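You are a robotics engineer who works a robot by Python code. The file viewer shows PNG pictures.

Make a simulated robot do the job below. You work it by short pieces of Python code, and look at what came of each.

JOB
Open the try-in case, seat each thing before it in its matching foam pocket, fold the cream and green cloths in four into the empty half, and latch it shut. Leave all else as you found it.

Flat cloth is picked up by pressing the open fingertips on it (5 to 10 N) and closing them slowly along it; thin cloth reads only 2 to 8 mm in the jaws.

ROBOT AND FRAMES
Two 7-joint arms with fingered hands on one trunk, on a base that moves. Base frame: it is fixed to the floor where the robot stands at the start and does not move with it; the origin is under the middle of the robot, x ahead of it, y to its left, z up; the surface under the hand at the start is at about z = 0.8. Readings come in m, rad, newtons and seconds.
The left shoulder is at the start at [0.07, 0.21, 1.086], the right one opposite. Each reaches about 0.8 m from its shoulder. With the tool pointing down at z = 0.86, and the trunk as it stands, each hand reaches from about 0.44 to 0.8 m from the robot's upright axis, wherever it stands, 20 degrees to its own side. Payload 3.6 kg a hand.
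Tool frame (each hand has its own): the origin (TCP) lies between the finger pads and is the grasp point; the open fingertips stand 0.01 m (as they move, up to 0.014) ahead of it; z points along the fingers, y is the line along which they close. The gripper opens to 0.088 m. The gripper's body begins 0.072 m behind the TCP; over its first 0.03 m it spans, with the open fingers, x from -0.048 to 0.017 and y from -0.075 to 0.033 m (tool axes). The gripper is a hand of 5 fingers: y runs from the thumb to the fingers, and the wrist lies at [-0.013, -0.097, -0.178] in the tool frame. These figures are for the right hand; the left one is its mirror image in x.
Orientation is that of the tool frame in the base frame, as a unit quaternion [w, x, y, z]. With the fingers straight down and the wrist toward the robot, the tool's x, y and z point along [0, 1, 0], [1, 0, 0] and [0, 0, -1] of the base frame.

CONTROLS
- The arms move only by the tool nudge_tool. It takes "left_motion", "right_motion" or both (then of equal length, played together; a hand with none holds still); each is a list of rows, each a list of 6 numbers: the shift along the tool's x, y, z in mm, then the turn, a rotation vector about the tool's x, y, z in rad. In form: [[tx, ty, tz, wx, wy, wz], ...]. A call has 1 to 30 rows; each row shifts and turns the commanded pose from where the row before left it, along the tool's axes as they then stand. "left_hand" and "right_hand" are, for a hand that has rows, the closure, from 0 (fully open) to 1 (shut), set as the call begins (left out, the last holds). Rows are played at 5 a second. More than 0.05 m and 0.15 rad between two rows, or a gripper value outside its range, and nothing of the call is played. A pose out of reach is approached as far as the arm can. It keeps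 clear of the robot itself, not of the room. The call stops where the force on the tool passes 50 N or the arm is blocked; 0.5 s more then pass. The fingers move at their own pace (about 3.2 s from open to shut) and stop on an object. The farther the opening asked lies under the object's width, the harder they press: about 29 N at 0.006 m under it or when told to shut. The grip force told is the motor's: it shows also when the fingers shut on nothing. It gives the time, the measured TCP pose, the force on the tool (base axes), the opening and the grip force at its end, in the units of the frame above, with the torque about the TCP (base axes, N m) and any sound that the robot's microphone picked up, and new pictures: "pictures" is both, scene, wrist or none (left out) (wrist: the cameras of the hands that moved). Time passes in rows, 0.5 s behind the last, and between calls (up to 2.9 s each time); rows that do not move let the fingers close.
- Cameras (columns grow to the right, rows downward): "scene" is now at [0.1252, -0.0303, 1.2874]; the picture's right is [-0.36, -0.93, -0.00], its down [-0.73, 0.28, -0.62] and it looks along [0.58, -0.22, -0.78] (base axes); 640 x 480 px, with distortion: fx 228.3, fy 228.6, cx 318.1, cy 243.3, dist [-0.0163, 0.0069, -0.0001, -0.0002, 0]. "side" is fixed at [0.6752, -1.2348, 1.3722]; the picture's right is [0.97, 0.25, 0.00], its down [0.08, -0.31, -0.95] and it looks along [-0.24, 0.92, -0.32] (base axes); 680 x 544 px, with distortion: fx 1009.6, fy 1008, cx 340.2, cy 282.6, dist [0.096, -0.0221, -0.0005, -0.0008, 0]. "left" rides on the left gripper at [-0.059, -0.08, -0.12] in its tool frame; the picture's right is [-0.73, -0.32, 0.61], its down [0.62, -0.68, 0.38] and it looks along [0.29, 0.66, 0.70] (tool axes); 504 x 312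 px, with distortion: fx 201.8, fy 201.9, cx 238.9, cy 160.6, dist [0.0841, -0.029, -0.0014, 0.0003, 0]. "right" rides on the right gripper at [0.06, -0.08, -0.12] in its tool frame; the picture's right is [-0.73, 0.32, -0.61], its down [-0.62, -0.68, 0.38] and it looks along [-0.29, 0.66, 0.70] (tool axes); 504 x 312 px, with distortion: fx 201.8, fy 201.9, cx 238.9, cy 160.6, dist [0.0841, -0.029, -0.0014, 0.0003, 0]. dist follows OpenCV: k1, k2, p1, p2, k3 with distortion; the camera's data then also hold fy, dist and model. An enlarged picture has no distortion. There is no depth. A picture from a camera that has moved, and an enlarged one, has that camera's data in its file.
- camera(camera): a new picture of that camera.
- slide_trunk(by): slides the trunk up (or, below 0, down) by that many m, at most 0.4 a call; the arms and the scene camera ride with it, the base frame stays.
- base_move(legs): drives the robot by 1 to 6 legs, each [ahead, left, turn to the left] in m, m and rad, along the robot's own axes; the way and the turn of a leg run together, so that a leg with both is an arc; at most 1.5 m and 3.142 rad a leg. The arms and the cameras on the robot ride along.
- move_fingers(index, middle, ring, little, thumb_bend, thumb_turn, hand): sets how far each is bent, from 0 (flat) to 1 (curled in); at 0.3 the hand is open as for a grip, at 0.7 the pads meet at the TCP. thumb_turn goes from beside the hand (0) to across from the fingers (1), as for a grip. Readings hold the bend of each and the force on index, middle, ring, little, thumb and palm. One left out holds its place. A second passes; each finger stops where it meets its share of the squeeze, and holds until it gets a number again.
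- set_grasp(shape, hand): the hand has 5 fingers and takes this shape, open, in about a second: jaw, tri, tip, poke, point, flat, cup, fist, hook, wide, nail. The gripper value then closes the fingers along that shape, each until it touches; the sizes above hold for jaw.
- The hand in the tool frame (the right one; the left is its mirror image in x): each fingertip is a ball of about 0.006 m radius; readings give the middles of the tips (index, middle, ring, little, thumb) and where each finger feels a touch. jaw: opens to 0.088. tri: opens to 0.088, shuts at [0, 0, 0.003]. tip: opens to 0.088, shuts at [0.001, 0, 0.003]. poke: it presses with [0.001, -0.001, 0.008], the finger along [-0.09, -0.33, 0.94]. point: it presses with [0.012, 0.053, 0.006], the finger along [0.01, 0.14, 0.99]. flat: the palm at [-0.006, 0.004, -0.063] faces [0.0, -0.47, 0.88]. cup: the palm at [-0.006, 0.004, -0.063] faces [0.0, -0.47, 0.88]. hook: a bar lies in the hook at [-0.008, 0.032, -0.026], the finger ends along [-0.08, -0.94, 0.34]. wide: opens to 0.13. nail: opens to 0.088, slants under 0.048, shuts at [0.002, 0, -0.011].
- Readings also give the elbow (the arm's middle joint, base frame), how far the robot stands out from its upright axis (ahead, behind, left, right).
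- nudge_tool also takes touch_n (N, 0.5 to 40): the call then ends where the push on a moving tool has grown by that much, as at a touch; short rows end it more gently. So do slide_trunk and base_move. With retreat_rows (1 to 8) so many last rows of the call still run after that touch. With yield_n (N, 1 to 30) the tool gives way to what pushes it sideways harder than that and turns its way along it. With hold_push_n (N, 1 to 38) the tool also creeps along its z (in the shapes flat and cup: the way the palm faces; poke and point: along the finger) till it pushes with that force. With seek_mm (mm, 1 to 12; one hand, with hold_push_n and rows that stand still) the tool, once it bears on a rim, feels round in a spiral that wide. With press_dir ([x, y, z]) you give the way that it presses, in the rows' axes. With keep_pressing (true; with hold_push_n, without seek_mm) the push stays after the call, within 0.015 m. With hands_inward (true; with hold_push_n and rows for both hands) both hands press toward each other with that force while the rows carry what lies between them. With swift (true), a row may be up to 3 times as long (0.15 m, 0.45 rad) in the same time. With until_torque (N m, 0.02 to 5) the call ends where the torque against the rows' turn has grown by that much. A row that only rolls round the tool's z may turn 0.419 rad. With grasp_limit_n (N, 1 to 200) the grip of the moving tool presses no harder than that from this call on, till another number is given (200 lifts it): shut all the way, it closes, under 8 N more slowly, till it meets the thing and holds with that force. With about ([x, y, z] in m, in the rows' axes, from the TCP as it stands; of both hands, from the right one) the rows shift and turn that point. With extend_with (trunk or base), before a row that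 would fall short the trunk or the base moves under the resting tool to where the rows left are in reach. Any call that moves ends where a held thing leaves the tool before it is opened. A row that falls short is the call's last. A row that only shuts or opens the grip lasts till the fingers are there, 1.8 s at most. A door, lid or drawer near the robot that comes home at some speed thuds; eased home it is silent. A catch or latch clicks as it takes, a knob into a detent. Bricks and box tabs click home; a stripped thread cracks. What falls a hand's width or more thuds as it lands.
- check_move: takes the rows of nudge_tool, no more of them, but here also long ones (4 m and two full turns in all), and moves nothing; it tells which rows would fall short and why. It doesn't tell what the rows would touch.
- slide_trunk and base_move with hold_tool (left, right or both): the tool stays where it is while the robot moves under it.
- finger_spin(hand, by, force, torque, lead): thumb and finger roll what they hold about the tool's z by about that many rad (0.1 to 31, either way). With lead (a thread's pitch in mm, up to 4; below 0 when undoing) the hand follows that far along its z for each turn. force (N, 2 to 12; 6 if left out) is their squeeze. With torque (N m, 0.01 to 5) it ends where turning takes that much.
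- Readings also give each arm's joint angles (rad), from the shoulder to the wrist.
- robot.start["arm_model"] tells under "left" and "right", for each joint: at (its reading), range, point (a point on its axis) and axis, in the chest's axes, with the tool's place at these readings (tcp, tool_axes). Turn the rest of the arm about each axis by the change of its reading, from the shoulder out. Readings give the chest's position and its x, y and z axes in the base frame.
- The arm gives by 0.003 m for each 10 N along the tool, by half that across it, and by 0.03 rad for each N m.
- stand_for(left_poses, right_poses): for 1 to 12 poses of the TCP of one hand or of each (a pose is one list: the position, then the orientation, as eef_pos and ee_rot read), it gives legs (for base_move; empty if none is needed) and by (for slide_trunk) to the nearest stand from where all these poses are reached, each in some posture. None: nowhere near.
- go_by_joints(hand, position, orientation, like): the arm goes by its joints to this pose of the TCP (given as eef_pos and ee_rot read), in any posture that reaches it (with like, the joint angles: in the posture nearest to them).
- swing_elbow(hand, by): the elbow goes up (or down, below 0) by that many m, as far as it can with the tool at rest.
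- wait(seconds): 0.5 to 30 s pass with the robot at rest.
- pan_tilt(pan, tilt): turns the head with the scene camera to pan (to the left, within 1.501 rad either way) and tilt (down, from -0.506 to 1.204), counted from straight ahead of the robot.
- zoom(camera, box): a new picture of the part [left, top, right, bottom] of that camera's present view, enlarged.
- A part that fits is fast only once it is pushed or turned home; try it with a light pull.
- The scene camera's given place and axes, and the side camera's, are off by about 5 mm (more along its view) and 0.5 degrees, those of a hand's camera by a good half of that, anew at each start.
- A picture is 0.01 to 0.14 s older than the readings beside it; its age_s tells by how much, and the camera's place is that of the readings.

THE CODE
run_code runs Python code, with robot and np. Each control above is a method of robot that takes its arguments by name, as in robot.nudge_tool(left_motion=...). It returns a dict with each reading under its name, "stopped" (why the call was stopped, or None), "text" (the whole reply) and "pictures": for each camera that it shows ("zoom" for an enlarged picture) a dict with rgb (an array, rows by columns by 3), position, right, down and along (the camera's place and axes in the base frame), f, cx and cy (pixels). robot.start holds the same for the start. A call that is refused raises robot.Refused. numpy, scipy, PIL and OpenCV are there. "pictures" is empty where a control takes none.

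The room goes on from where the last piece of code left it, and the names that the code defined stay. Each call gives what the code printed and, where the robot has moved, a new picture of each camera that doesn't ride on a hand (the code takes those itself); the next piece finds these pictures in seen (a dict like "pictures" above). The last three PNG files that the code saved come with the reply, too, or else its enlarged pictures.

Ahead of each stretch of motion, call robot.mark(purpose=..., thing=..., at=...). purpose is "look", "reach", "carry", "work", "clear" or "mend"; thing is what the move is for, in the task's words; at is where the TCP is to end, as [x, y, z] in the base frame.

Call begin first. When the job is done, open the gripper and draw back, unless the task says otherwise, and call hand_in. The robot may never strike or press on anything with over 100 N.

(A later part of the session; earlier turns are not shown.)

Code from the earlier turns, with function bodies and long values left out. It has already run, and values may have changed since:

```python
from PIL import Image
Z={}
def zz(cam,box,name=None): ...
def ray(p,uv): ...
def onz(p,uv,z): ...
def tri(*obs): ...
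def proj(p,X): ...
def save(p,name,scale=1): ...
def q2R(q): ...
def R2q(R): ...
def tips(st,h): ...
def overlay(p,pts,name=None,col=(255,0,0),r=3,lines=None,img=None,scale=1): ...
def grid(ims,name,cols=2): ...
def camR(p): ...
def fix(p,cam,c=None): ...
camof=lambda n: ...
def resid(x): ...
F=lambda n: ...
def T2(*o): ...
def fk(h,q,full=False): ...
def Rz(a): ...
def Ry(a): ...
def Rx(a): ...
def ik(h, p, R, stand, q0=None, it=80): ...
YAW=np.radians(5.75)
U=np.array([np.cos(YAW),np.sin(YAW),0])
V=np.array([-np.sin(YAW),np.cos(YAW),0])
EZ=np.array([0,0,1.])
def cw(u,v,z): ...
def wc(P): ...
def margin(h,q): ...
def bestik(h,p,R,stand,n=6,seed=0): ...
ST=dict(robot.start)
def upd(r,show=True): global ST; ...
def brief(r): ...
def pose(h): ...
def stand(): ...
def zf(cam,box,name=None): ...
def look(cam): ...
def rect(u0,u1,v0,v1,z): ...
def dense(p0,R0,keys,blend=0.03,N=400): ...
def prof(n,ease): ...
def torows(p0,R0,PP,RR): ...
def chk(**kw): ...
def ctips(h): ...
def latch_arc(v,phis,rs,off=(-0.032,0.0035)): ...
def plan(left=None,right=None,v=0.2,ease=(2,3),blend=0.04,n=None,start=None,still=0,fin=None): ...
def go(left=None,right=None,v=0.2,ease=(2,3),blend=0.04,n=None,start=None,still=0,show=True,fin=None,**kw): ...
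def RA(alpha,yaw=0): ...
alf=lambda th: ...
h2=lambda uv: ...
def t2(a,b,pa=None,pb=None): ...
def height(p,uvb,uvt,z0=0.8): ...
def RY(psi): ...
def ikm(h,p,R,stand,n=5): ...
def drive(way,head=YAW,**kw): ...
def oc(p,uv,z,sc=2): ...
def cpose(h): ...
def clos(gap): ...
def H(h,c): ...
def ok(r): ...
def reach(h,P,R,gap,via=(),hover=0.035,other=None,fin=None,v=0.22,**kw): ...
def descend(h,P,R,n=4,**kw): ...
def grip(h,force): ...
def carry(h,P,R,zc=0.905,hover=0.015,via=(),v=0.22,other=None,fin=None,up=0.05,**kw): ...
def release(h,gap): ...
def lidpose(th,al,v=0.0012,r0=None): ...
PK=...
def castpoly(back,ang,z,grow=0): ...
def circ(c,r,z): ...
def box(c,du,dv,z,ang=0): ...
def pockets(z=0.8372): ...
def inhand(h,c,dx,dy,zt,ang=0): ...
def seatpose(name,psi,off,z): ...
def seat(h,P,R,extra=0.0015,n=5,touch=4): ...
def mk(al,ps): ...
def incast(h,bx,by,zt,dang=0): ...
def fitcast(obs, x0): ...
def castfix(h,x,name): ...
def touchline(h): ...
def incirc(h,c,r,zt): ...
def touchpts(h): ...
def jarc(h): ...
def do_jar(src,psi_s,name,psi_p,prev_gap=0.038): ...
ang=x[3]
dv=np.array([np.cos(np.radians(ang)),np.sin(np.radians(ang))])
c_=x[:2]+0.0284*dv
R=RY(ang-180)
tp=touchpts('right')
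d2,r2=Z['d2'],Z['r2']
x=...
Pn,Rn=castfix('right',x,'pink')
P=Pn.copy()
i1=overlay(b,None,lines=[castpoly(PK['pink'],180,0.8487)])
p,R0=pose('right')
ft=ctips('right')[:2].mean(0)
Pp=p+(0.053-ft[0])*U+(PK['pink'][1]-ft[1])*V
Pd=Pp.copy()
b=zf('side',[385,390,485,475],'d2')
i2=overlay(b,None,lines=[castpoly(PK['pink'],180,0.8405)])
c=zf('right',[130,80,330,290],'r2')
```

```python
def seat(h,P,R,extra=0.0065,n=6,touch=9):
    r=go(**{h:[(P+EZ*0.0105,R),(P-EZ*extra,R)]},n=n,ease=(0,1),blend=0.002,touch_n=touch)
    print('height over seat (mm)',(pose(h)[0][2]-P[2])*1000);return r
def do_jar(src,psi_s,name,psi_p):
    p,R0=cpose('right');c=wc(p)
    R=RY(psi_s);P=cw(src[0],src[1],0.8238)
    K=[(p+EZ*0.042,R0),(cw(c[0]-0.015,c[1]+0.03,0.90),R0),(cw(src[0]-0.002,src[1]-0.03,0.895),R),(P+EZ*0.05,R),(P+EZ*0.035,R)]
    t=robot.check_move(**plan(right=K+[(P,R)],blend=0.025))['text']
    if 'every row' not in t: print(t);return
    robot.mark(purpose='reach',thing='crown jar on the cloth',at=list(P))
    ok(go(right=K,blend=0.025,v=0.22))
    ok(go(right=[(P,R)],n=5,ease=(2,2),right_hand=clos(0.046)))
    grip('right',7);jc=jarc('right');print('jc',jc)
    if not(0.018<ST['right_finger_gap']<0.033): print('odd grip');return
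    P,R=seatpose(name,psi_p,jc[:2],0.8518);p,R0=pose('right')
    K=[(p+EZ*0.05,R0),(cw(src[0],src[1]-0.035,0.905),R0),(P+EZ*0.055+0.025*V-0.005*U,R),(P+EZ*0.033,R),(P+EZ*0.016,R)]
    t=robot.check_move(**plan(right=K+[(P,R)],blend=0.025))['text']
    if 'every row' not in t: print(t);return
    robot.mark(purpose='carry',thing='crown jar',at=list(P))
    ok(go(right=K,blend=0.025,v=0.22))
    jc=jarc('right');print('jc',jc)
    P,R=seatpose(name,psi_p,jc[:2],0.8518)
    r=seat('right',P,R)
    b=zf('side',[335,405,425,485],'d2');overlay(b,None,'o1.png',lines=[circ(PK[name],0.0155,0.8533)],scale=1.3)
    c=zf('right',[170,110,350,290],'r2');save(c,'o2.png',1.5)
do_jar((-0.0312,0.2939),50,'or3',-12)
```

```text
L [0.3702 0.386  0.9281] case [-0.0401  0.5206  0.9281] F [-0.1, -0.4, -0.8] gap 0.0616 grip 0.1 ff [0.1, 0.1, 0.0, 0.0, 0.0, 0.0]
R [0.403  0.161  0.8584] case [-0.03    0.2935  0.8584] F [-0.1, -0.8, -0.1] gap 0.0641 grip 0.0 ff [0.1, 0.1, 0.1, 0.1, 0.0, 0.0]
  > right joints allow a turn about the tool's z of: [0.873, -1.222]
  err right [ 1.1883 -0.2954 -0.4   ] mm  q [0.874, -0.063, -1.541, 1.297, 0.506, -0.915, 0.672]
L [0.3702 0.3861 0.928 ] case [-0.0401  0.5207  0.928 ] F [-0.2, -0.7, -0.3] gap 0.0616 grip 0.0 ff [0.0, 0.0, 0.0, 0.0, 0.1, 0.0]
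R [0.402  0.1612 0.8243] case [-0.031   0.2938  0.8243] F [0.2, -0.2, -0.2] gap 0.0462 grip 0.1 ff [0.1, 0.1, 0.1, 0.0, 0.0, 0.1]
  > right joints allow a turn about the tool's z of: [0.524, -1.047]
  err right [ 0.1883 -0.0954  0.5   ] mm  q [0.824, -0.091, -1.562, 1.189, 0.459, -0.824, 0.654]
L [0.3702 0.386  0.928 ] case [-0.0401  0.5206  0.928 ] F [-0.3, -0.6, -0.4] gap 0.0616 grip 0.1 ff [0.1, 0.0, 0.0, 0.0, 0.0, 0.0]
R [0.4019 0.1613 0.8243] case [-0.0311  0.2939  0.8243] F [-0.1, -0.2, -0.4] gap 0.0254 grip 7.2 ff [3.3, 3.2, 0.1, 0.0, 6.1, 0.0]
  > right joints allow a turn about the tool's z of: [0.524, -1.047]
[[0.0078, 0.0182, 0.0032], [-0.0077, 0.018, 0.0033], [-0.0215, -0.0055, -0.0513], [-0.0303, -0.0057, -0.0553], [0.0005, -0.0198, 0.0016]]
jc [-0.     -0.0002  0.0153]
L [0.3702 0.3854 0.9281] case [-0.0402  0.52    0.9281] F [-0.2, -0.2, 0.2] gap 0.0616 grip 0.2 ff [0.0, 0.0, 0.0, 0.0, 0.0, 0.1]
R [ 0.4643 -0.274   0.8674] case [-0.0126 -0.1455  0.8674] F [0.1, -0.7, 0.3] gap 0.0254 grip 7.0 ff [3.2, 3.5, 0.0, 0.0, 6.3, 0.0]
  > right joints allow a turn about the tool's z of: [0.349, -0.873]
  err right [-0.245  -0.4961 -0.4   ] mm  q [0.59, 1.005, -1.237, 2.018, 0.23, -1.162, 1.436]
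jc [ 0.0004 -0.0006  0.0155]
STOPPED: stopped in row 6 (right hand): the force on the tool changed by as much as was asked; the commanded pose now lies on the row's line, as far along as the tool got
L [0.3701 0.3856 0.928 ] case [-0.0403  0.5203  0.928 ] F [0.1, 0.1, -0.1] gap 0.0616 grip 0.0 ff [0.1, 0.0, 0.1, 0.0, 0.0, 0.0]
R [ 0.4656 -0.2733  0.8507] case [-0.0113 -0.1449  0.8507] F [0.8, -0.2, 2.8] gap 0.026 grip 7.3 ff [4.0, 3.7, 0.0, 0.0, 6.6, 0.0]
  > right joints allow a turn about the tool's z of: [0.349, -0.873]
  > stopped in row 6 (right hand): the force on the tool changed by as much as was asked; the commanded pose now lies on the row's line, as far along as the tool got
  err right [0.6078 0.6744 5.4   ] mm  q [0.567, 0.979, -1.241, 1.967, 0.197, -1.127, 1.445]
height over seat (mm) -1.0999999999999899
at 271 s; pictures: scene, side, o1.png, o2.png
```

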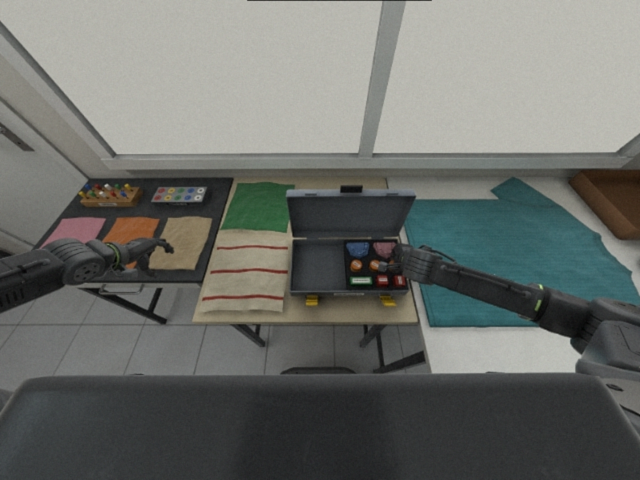

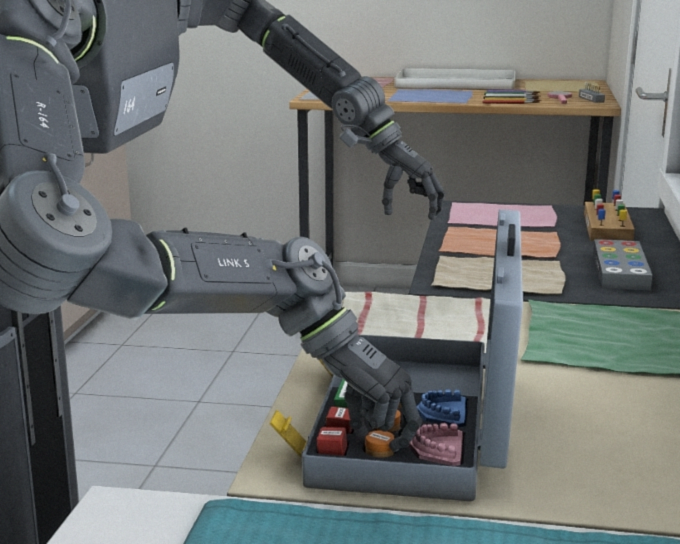

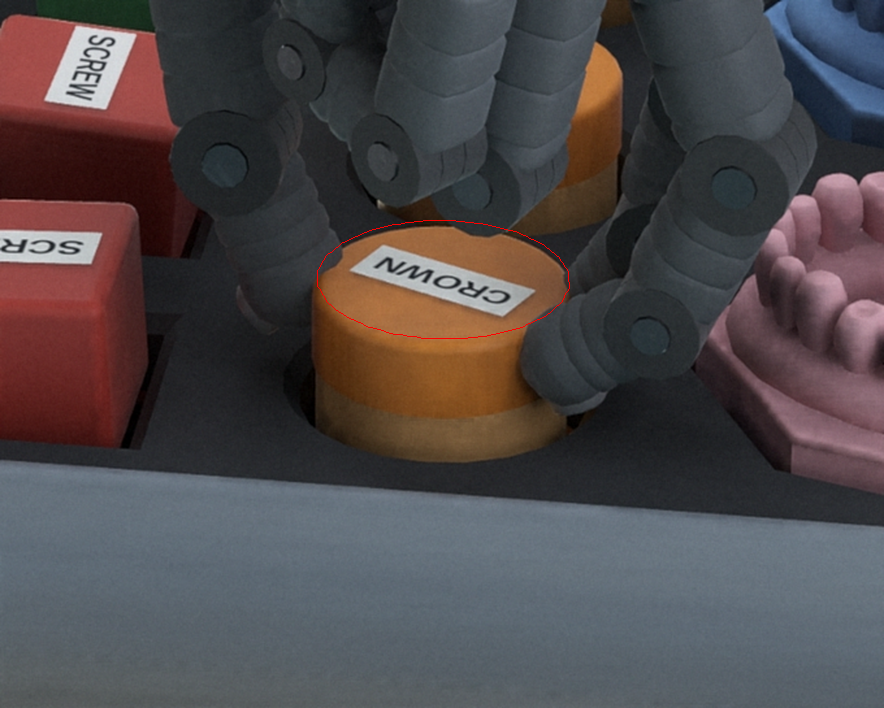

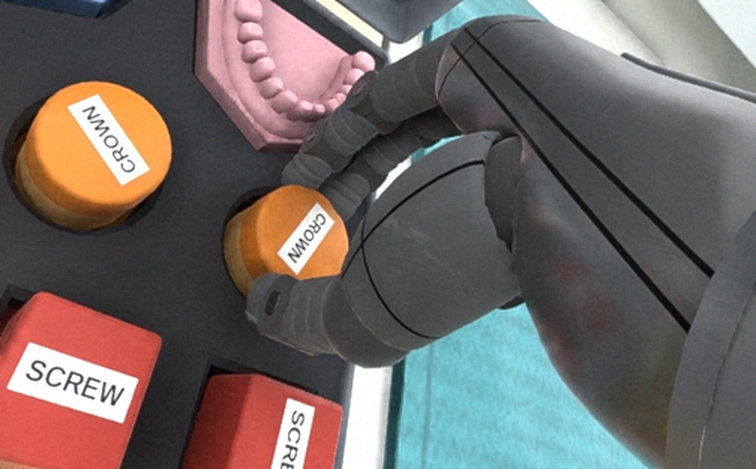

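```python
robot.mark(purpose='clear',thing='crown jar',at=list(pose('right')[0]+0.03*EZ))
r=upd(robot.nudge_tool(right_motion=[[0]*6],right_hand=clos(0.037)),False)
p,R0=pose('right');R=RY(6)
ok(go(right=[(p+EZ*0.028,R0)],n=2,ease=(0,0),show=False))
robot.mark(purpose='work',thing='screw boxes, paste box and crown jar (press them home)',at=list(cw(*PK['or1'],0.862)))
ok(go(right=[(cw(*PK['red2'],0.876),R)],n=5,ease=(1,1),right_hand=1.0,grasp_limit_n=6))
print(ctips('right'))
def press(c,zb,R,zup=0.876,first=False):
    K=[] if first else [(cw(c[0],c[1],zup),R)]
    if not first:
        p,R0=cpose('right');q=p.copy();q[2]=zup
        ok(go(right=[(q,R0)]+K,n=4,ease=(1,1),blend=0.005,show=False))
    p,R0=pose('right')
    rows=torows(p,R0,[cw(c[0],c[1],zb+0.008),cw(c[0],c[1],zb+0.003),cw(c[0],c[1],zb)],[R]*3)
    r=upd(robot.nudge_tool(right_motion=rows),False);ok(r)
    print(c,'z',wc(ST['right_eef_pos']),'F',ST['right_wrist_force'],'tips z',ctips('right')[[0,1,4],2])
press(PK['red2'],0.8585,R,first=True)
press(PK['red1'],0.8585,R)
press(PK['green'],0.859,R)
press(PK['or1'],0.8585,R)
b=zf('side',[305,360,475,470],'d_pock');overlay(b,None,'o1.png',scale=1.5,lines=[box(PK['green'],0.02,0.06,0.8555),box(PK['red1'],0.0265,0.0265,0.8548),box(PK['red2'],0.0265,0.0265,0.8548)])
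```

```text
L [0.3703 0.3853 0.9281] case [-0.0401  0.5199  0.9281] F [-0.1, -0.3, 0.0] gap 0.0616 grip 0.0 ff [0.0, 0.0, 0.1, 0.1, 0.0, 0.0]
R [ 0.4133 -0.2839  0.8764] case [-0.0644 -0.1502  0.8764] F [0.2, -0.2, -0.5] gap 0.0007 grip 0.0 ff [0.0, 0.1, 0.0, 0.0, 0.1, 0.0]
  > right joints allow a turn about the tool's z of: [0.524, -0.698]
  err right [ 0.1473 -0.1926  0.4   ] mm  q [0.524, 1.196, -1.271, 2.176, 0.204, -0.935, 1.26]
[[-0.0636 -0.1422  0.8727]
 [-0.0559 -0.1567  0.8738]
 [-0.0687 -0.1714  0.9217]
 [-0.0684 -0.1809  0.9288]
 [-0.0728 -0.1513  0.8729]]
(-0.0645, -0.15) z [-0.0645 -0.1495  0.861 ] F [0.8, -0.4, 6.8] tips z [0.8578 0.8578 0.8584]
(-0.0645, -0.0997) z [-0.0651 -0.0989  0.8608] F [-0.7, 0.0, 6.1] tips z [0.8576 0.8579 0.8581]
(-0.0643, -0.0357) z [-0.0644 -0.0352  0.8608] F [1.5, 0.1, 4.5] tips z [0.8574 0.8581 0.8586]
(-0.0125, -0.027) z [-0.0122 -0.0262  0.8606] F [0.3, 0.0, 6.1] tips z [0.8585 0.8575 0.859 ]
at 285 s; pictures: scene, side, o1.png
```

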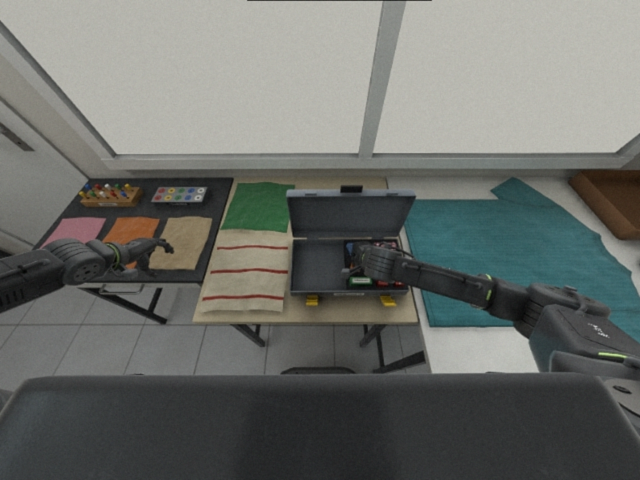

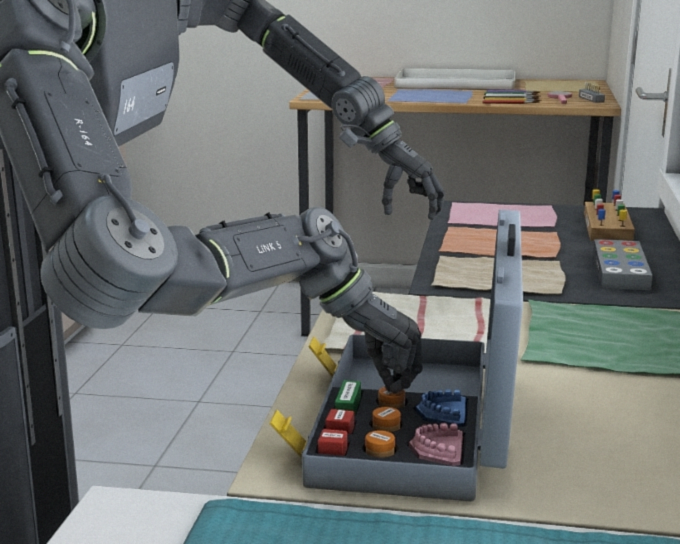

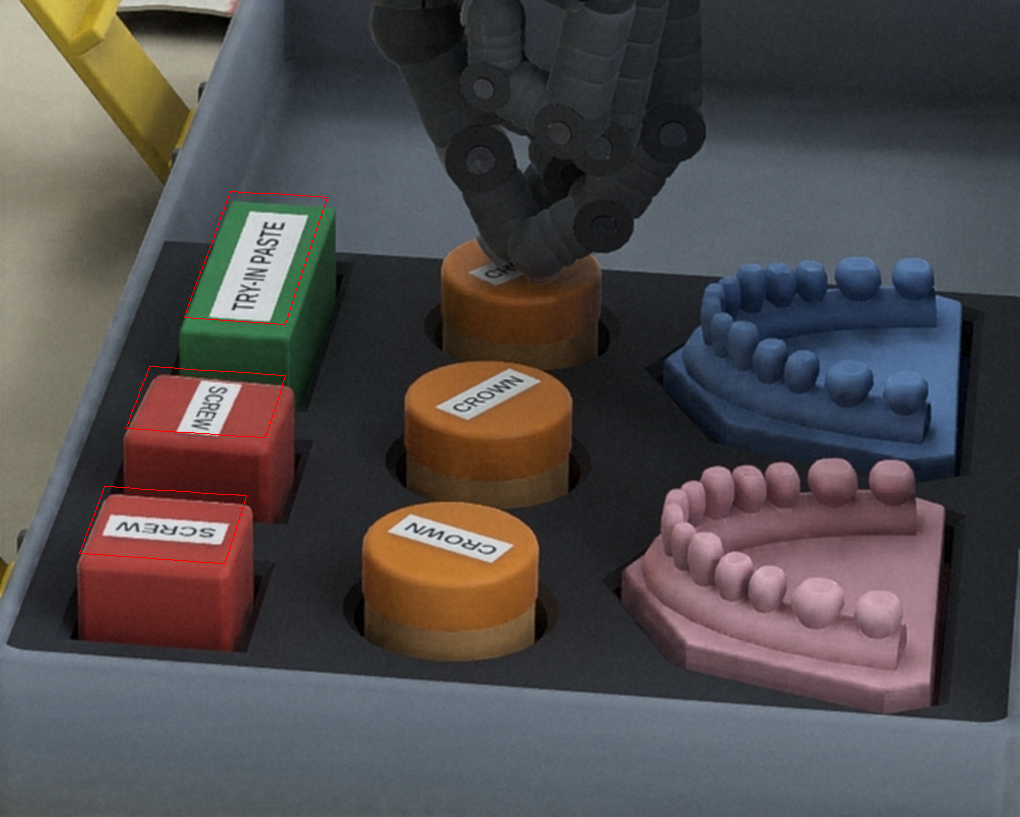

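```python
robot.mark(purpose='work',thing='blue cast (press it home)',at=list(cw(0.055,-0.0415,0.848)))
press((0.055,-0.0415),0.8445,RY(4),zup=0.872)
b=zf('side',[400,365,490,440],'d2');overlay(b,None,'o1.png',lines=[castpoly((0.0755,-0.0415),180,0.8405)],scale=1.3)
a=zf('scene',[190,172,310,322],'s5');save(a,'o2.png',2)
c=look('left');save(c,'o3.png',2)
```

```text
(0.055, -0.0415) z [ 0.0557 -0.0406  0.8494] F [-1.5, -0.6, 11.5] tips z [0.8458 0.8467 0.8477]
at 288 s; pictures: scene, side, o1.png, o2.png, o3.png
```

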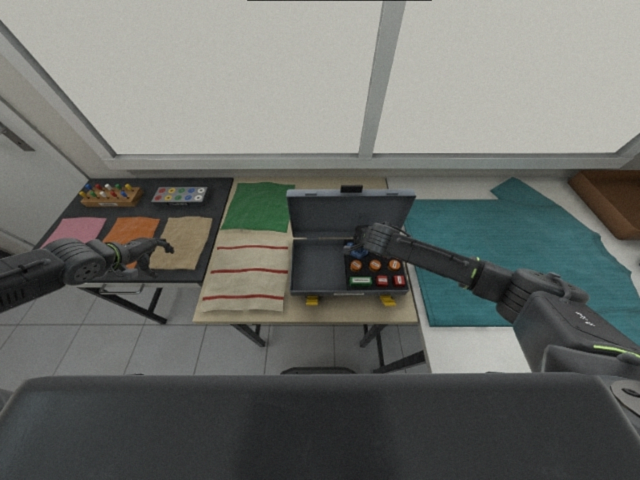

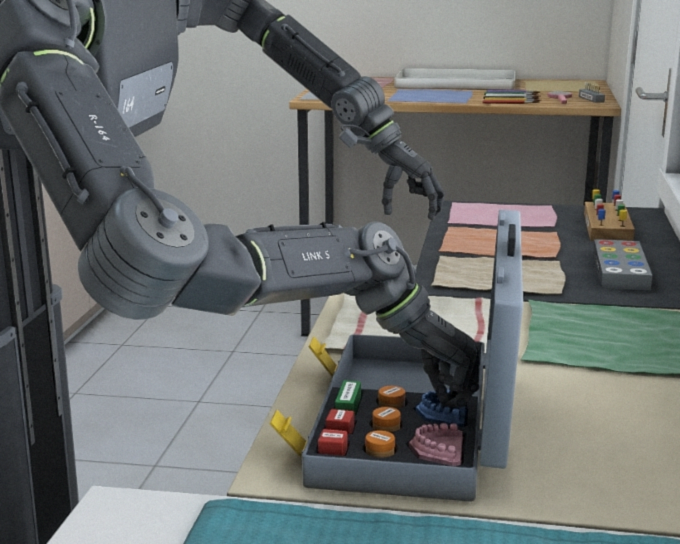

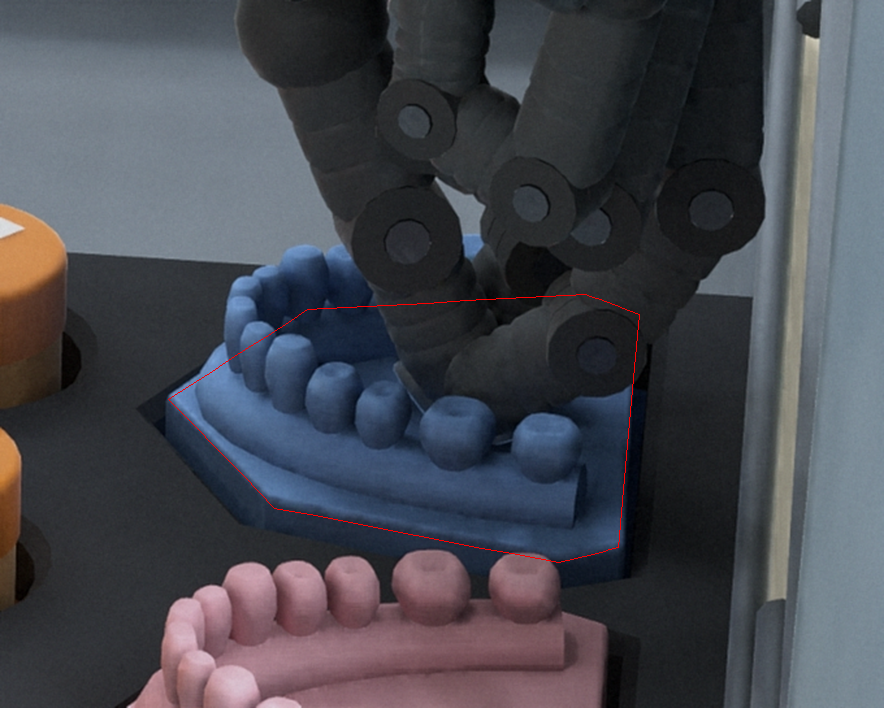

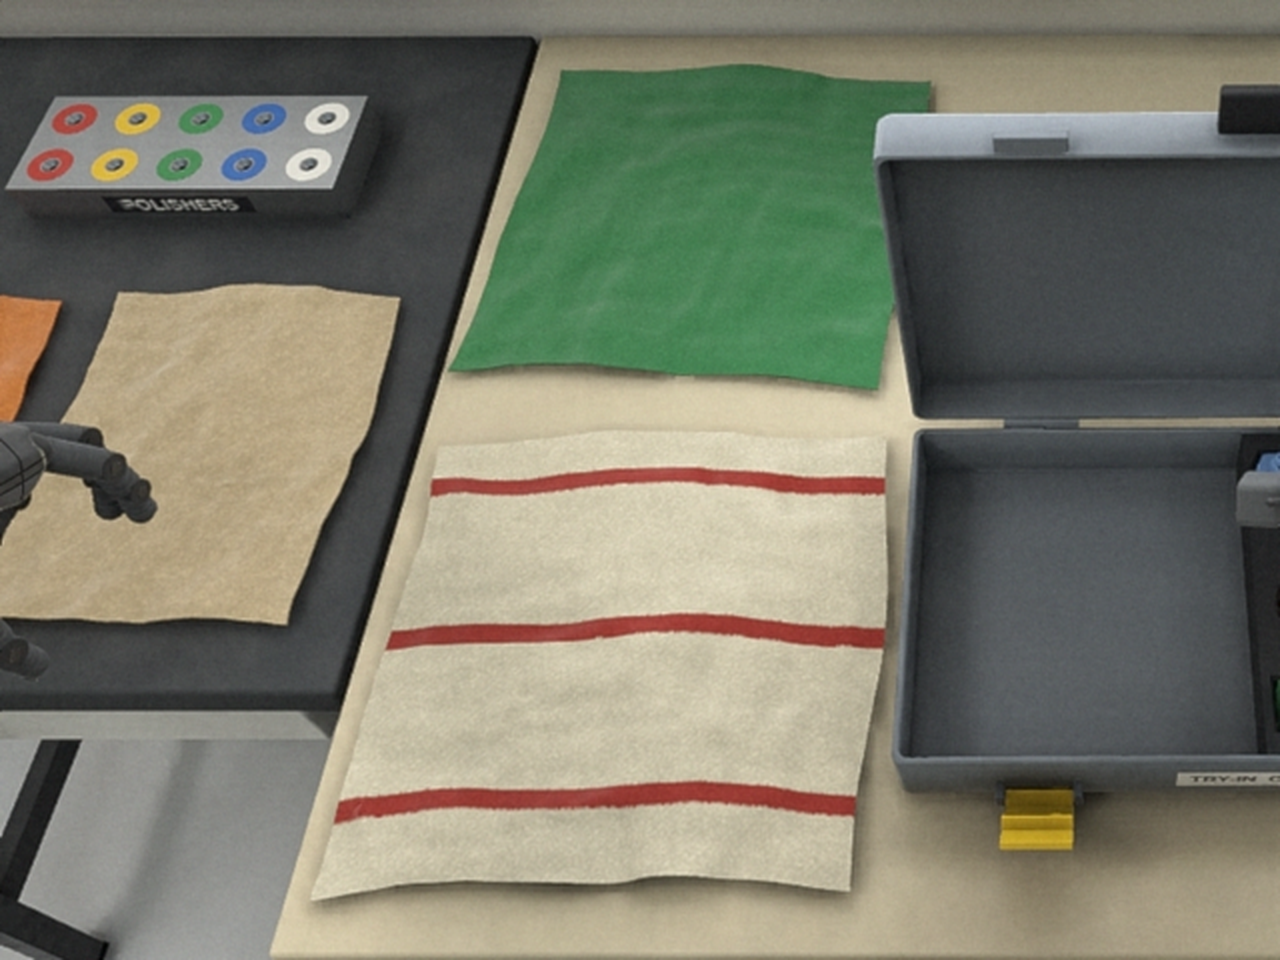

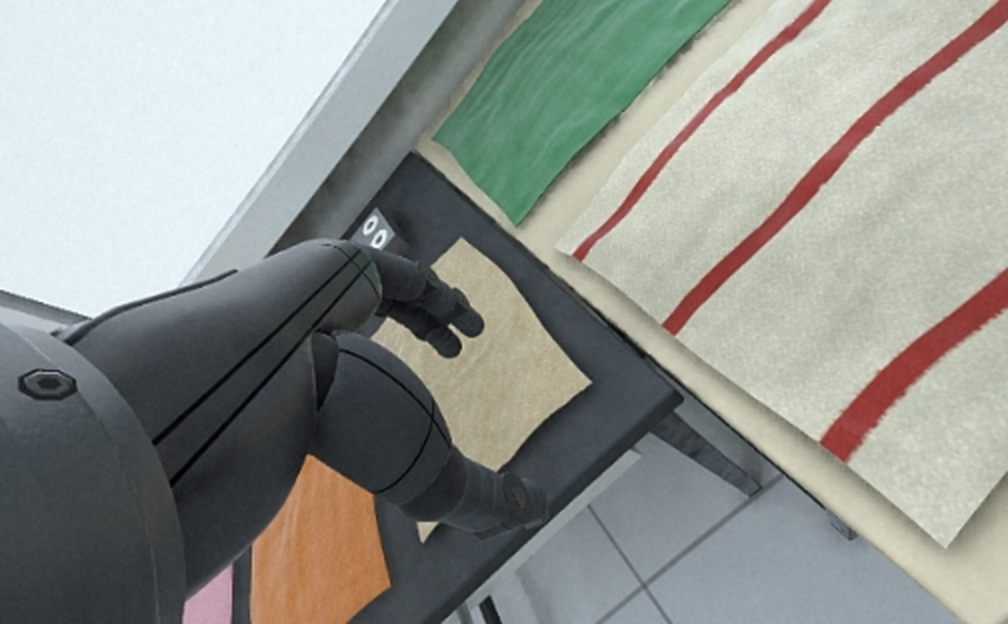

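```python
s5=Z['s5']
CR=np.array([oc(s5,uv,0.805) for uv in [(311,900),(850,891),(886,438),(438,447)]]);GR=np.array([oc(s5,uv,0.805) for uv in [(449,372),(878,389),(932,82),(561,71)]])
print('cream',CR,CR.mean(0));print('green',GR,GR.mean(0))
print('stripe',[oc(s5,uv,0.805) for uv in [(388,640),(600,630),(883,638)]])
print('floor',oc(s5,(928,470),0.803),oc(s5,(1240,470),0.803),'tan',oc(s5,(288,625),0.803),oc(s5,(400,297),0.803),'table edge',oc(s5,(272,950),0.8),oc(s5,(540,40),0.8))
T_={'pinR':('right',cw(-0.014,0.235,0.81),RY(8)),'pinL':('left',cw(-0.014,0.415,0.81),RY(-8)),'topR':('right',cw(0.055,0.235,0.95),RY(8)),'topL':('left',cw(0.055,0.415,0.95),RY(-8)),
 'endR':('right',cw(-0.085,0.235,0.825),RA(55,8)),'endL':('left',cw(-0.085,0.415,0.825),RA(55,-8)),'pin2':('left',cw(-0.045,0.325,0.81),RY(-90)),'caseTop':('left',cw(0,0.0,0.96),RY(-90)),'caseEnd':('left',cw(0,0.13,0.83),RY(-90)),
 'gR':('right',cw(0.19,0.25,0.81),RY(8)),'gL':('left',cw(0.19,0.42,0.81),RY(-8))}
for (bu,bv) in [(-0.47,0.29),(-0.50,0.29),(-0.45,0.32)]:
    b=cw(bu,bv,0);s=(b[0],b[1],YAW,1.285)
    print((bu,bv),{k:ikm(h,p_,R_,s) for k,(h,p_,R_) in T_.items()})
```

```text
cream [[-0.1427  0.446 ]
 [-0.1409  0.1974]
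 [ 0.1109  0.1962]
 [ 0.1073  0.4445]] [-0.0163  0.321 ]
green [[0.1589 0.4499]
 [0.1444 0.2029]
 [0.3938 0.1832]
 [0.4068 0.431 ]] [0.276  0.3167]
stripe [array([-0.0105,  0.4431]), array([-0.0059,  0.3357]), array([-0.0119,  0.1902])]
floor [0.0908 0.1721] [0.0891 0.0003] tan [-0.0005  0.4978] [0.2161 0.4926] table edge [-0.1638  0.4602] [0.4429 0.4534]
(-0.47, 0.29) {'pinR': 0.31, 'pinL': 0.41, 'topR': 0.21, 'topL': 0.28, 'endR': 0.61, 'endL': 0.61, 'pin2': 0.78, 'caseTop': None, 'caseEnd': 0.31, 'gR': 0.36, 'gL': 0.64}
(-0.5, 0.29) {'pinR': 0.37, 'pinL': 0.45, 'topR': 0.29, 'topL': 0.34, 'endR': 0.6, 'endL': 0.64, 'pin2': 0.82, 'caseTop': None, 'caseEnd': 0.18, 'gR': None, 'gL': None}
(-0.45, 0.32) {'pinR': 0.32, 'pinL': 0.33, 'topR': 0.2, 'topL': 0.2, 'endR': 0.6, 'endL': 0.6, 'pin2': 0.77, 'caseTop': None, 'caseEnd': 0.24, 'gR': 0.59, 'gL': 0.66}
at 288 s; pictures: none, as the robot has not moved
```

```python
robot.mark(purpose='reach',thing='cream cloth',at=list(cw(-0.016,0.231,0.81)))
p,R0=cpose('right')
Rk=[(p+EZ*0.04,R0),(cw(0.0,-0.005,0.915),RY(8)),(cw(-0.016,0.011,0.915),RY(8))]
Lk=[(cw(-0.016,0.414,0.915),RY(-8))]
ok(go(left=Lk,right=Rk,blend=0.02,v=0.18))
r=drive([(-0.46,0.311)],hold_tool='left')
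upd(robot.set_grasp(shape='jaw',hand='right'),False);upd(robot.set_grasp(shape='jaw',hand='left'))
chk(left=[(cw(-0.016,0.411,0.815),RY(-8))],right=[(cw(-0.016,0.231,0.815),RY(8))])
LN=[box(PK['green'],0.02,0.06,0.853),box(PK['red1'],0.0265,0.0265,0.853),box(PK['red2'],0.0265,0.0265,0.853)]+[circ(PK[k],0.0155,0.853) for k in('or1','or2','or3')]+[castpoly(PK[k],180,0.8405) for k in('blue','pink')]
b=zf('side',[305,360,475,470],'d_pock');overlay(b,None,'o1.png',scale=1.5,lines=LN)
```

```text
L [0.4052 0.2814 0.9152] case [-0.0158  0.4131  0.9152] F [-0.2, 0.3, 0.3] gap 0.0616 grip 0.1 ff [0.0, 0.1, 0.0, 0.0, 0.1, 0.0]
R [ 0.4445 -0.1206  0.9145] case [-0.017   0.0091  0.9145] F [0.5, -0.5, -0.6] gap 0.0 grip 3.1 ff [0.0, 0.1, 0.0, 0.1, 0.0, 0.1]
  > left joints allow a turn about the tool's z of: [0.175, -2.094]
  > right joints allow a turn about the tool's z of: [0.0, -3.84]
  err left [ 0.2974 -0.914   0.2   ] mm  q [1.255, 1.358, -1.888, 2.039, 0.51, -0.623, 1.127]
  err right [-0.7784 -1.9416 -0.5   ] mm  q [0.728, 0.689, -1.293, 2.084, 0.29, -1.358, 1.196]
L [0.4053 0.2788 0.9153] case [-0.016   0.4105  0.9153] F [-0.5, 0.3, -0.4] gap 0.0616 grip 0.1 ff [0.0, 0.0, 0.0, 0.0, 0.0, 0.0]
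R [0.4244 0.0942 0.914 ] case [-0.0154  0.2249  0.914 ] F [0.2, -0.4, -0.6] gap 0.0 grip 2.4 ff [0.1, 0.1, 0.0, 0.0, 0.1, 0.0]
base [-0.4584  0.3124  0.    ] 0.095 [-0.0231, 0.1348, 1.2842]
L [0.4053 0.279  0.9153] case [-0.0159  0.4107  0.9153] F [-0.6, 0.1, -0.3] gap 0.0794 grip 0.1 ff [0.0, 0.1, 0.0, 0.0, 0.1, 0.0]
R [0.4244 0.0943 0.914 ] case [-0.0154  0.225   0.914 ] F [0.2, -0.6, -0.7] gap 0.0795 grip 0.0 ff [0.0, 0.0, 0.0, 0.0, 0.1, 0.0]
4 rows: every row is in reach
left fingertips at the last pose, as now bent (base frame): [[0.454, 0.273, 0.813], [0.456, 0.288, 0.812], [0.454, 0.301, 0.814], [0.451, 0.316, 0.829], [0.356, 0.282, 0.814]]
right fingertips at the last pose, as now bent (base frame): [[0.47, 0.117, 0.813], [0.474, 0.104, 0.812], [0.477, 0.09, 0.815], [0.479, 0.076, 0.831], [0.375, 0.089, 0.814]]
at 297 s; pictures: scene, side, o1.png
```

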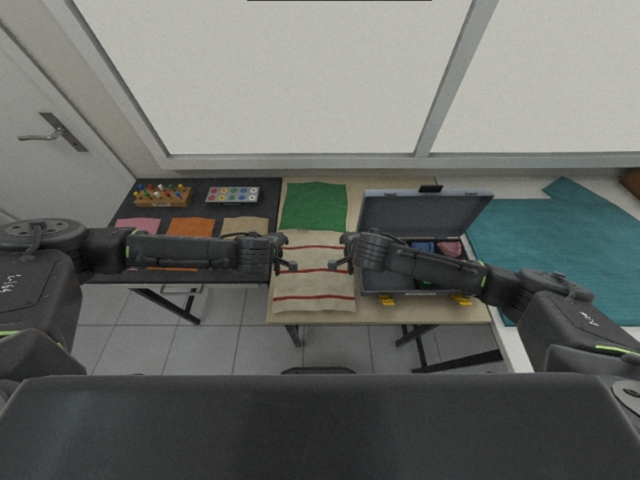

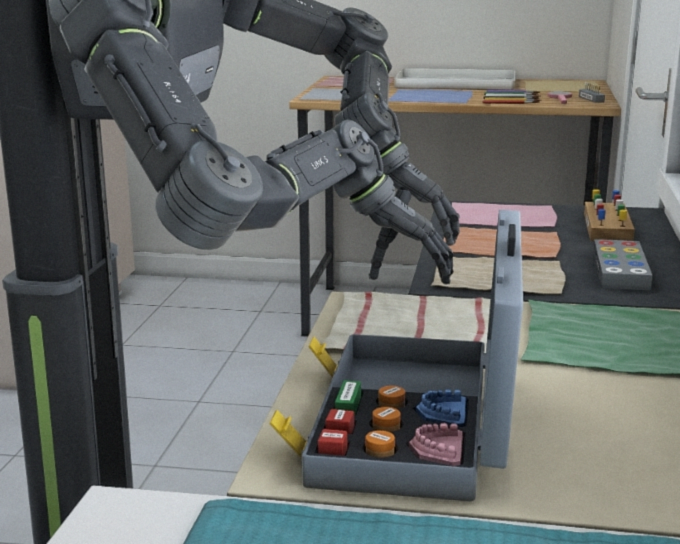

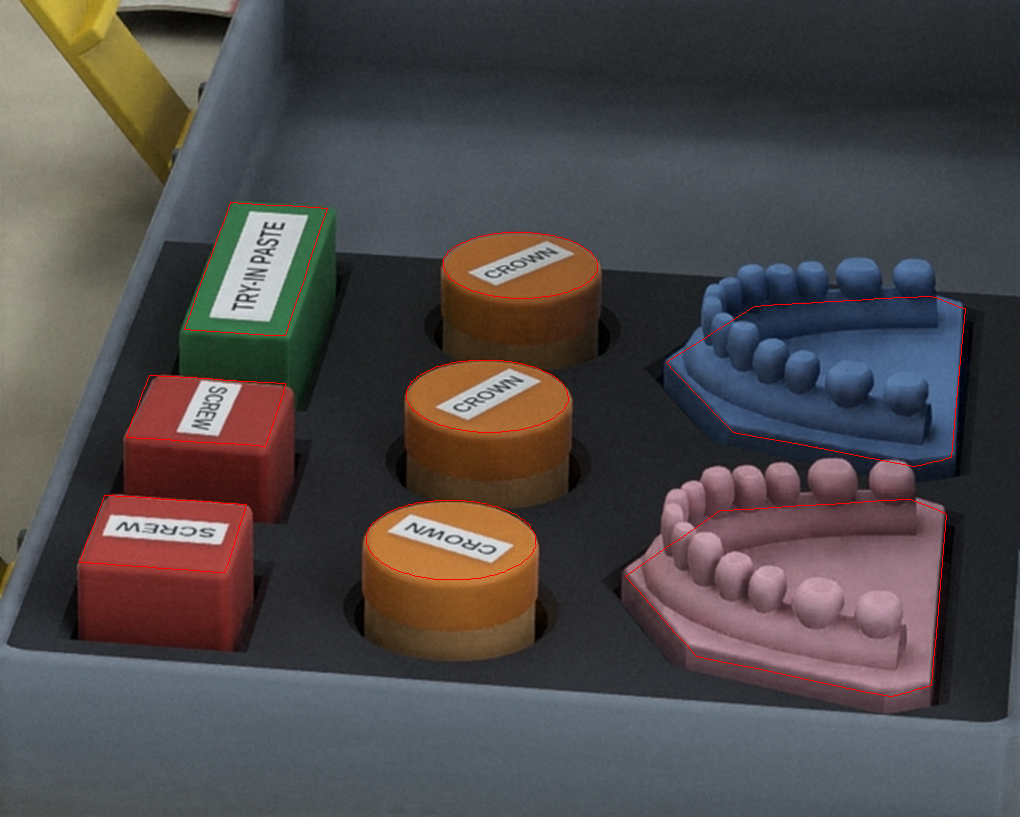

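```python
import inspect
p=look('scene'); save(p,'s.png',2)
p=look('side'); save(p,'d.png',2)
```

```text
at 300 s; pictures: s.png, d.png
```

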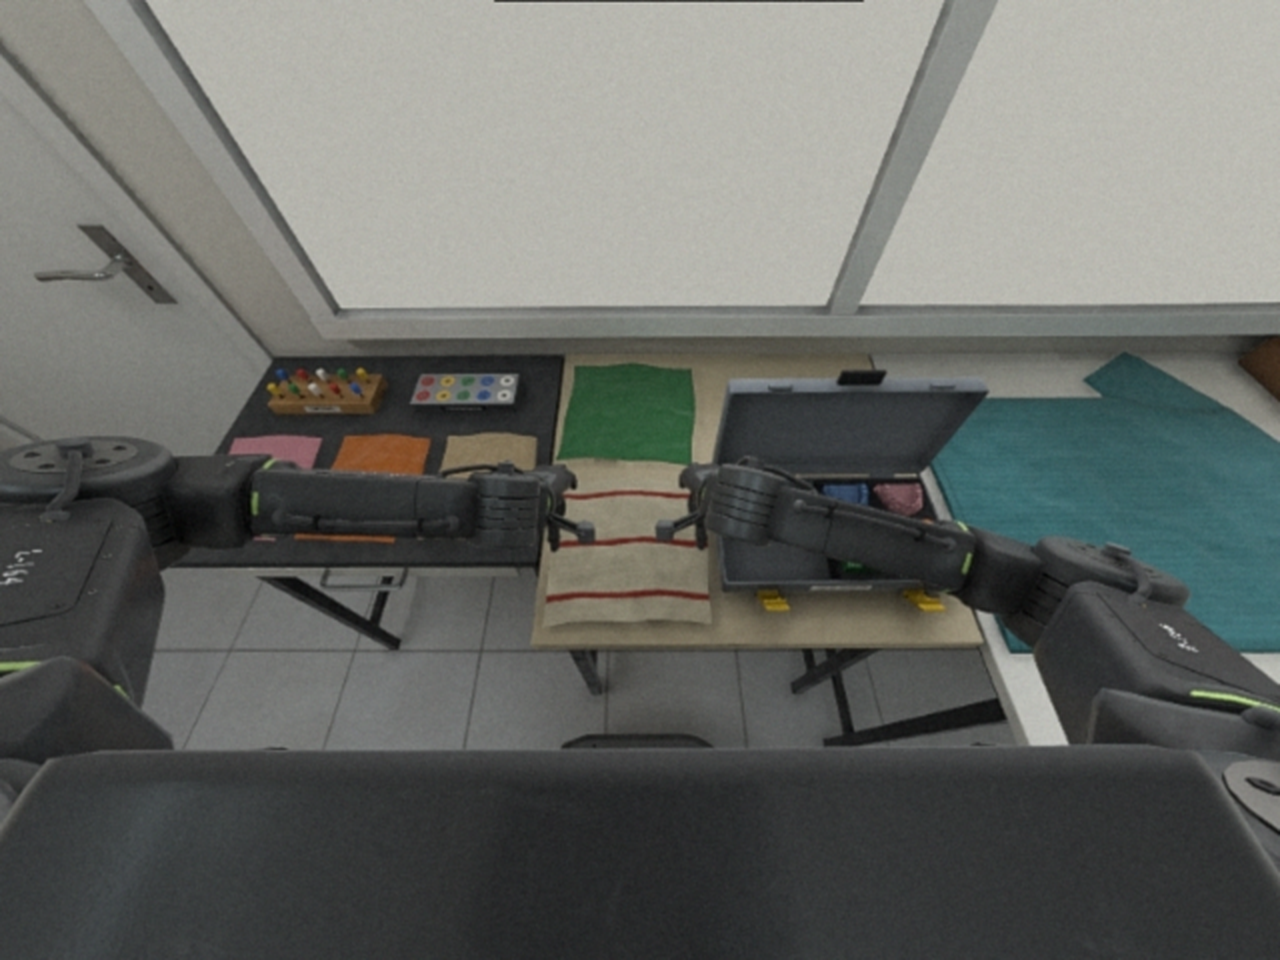

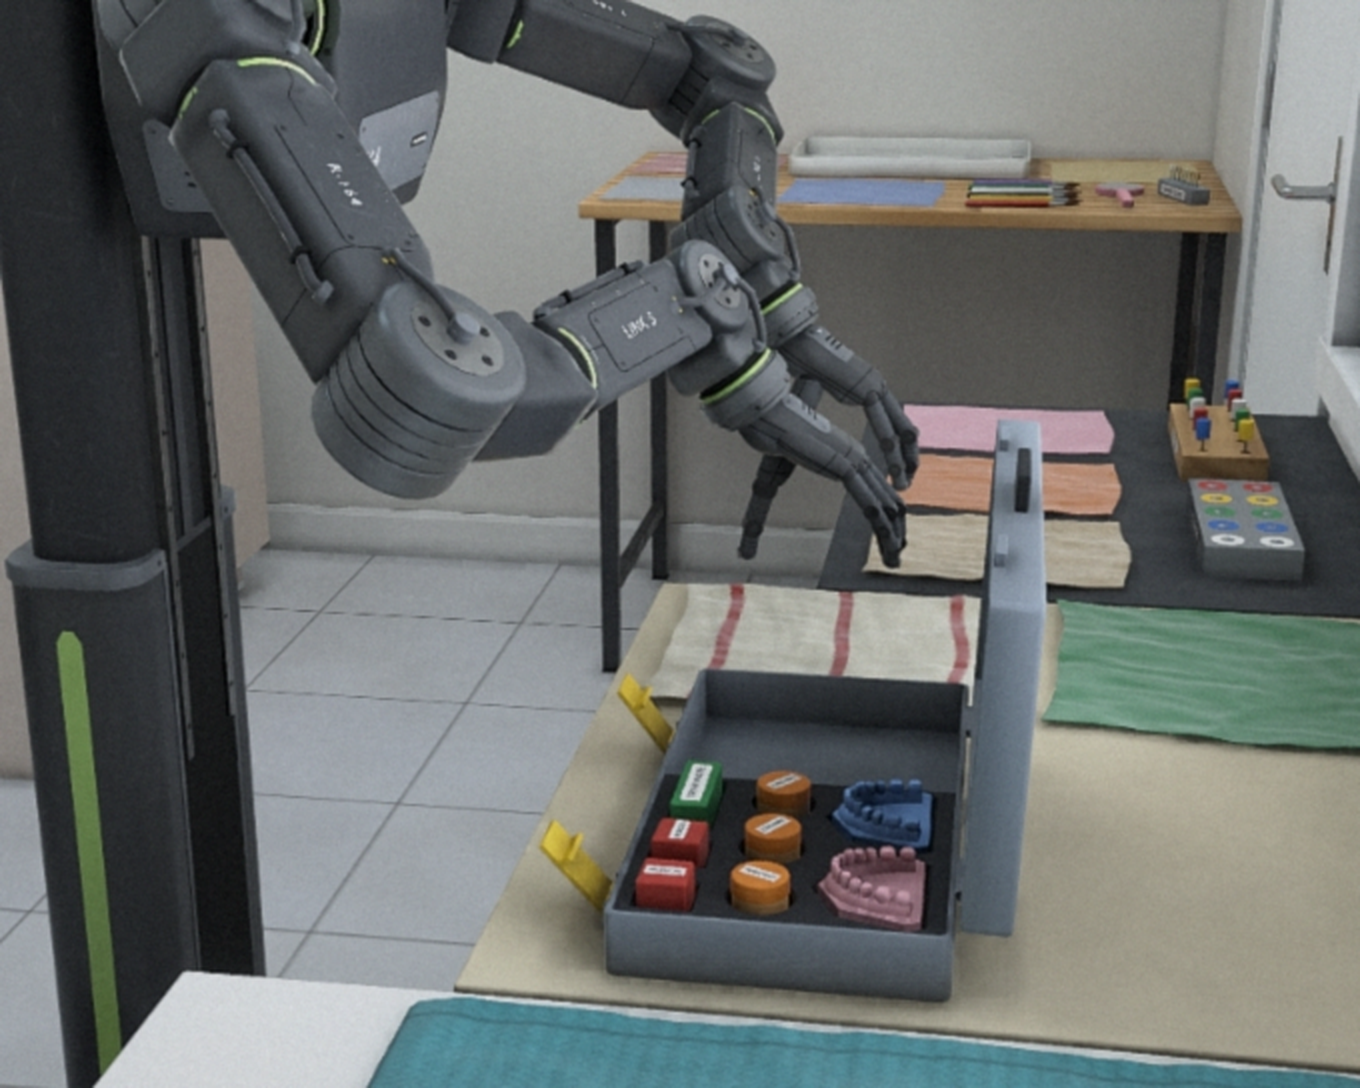

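```python
a=look('left');b=look('right')
im=Image.new('RGB',(1008,1248))
L=[[cw(-0.016,0.19,0.803),cw(-0.016,0.45,0.803)]]
im.paste(overlay(a,None,lines=L,scale=2),(0,0));im.paste(overlay(b,None,lines=L,scale=2),(0,624));im.save('h.png')
p=zf('side',[310,270,510,370]);save(p,'z.png',2)
p=zf('scene',[260,215,370,325]);save(p,'z2.png',2)
print(ST['left_fingertips'],ST['right_fingertips'])
print(ctips('left'),ctips('right'))
print([k for k in ST])
```

```text
[[-0.0054, 0.0484, 0.0028], [0.0102, 0.0498, 0.0035], [0.0236, 0.0434, 0.0016], [0.0368, 0.0389, -0.012], [-0.0002, -0.05, 0.001]] [[0.0048, 0.05, 0.0018], [-0.0089, 0.0497, 0.0031], [-0.0231, 0.0499, 0.0], [-0.0369, 0.047, -0.0168], [-0.0001, -0.0501, 0.0007]]
[[ 0.0312  0.3986  0.9125]
 [ 0.0348  0.4138  0.9118]
 [ 0.0303  0.428   0.9138]
 [ 0.0277  0.4416  0.9274]
 [-0.0655  0.4174  0.9143]] [[ 0.0334  0.2366  0.9118]
 [ 0.035   0.223   0.9105]
 [ 0.0372  0.209   0.9137]
 [ 0.0363  0.1949  0.9305]
 [-0.0651  0.218   0.9137]]
['stopped', 'text', 'clock', 'left_eef_pos', 'left_ee_rot', 'left_wrist_force', 'left_wrist_torque', 'left_finger_gap', 'left_finger_force', 'left_shape', 'left_bend', 'left_finger forces', 'left_fingertips', 'left_joint angles', 'left_elbow', 'right_eef_pos', 'right_ee_rot', 'right_wrist_force', 'right_wrist_torque', 'right_finger_gap', 'right_finger_force', 'right_shape', 'right_bend', 'right_finger forces', 'right_fingertips', 'right_joint angles', 'right_elbow', 'trunk travel left (down, up)', 'robot x, y, heading', 'stands out', 'chest position', 'chest axes', 'head pan, tilt', 'pictures', 'arm_model', "left joints allow a turn about the tool's z of", "right joints allow a turn about the tool's z of", 'left_mean force', 'left_still pressing with', 'left_touch', 'right_mean force', 'right_touch',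 'stopped in row 6 (right hand)', 'right_still pressing with', 'stopped in row 4 (left hand)', 'stopped in row 3 (right hand)', 'stopped in row 5 (left hand)', 'stopped in row 16 (right hand)']
at 304 s; pictures: h.png, z.png, z2.png
```

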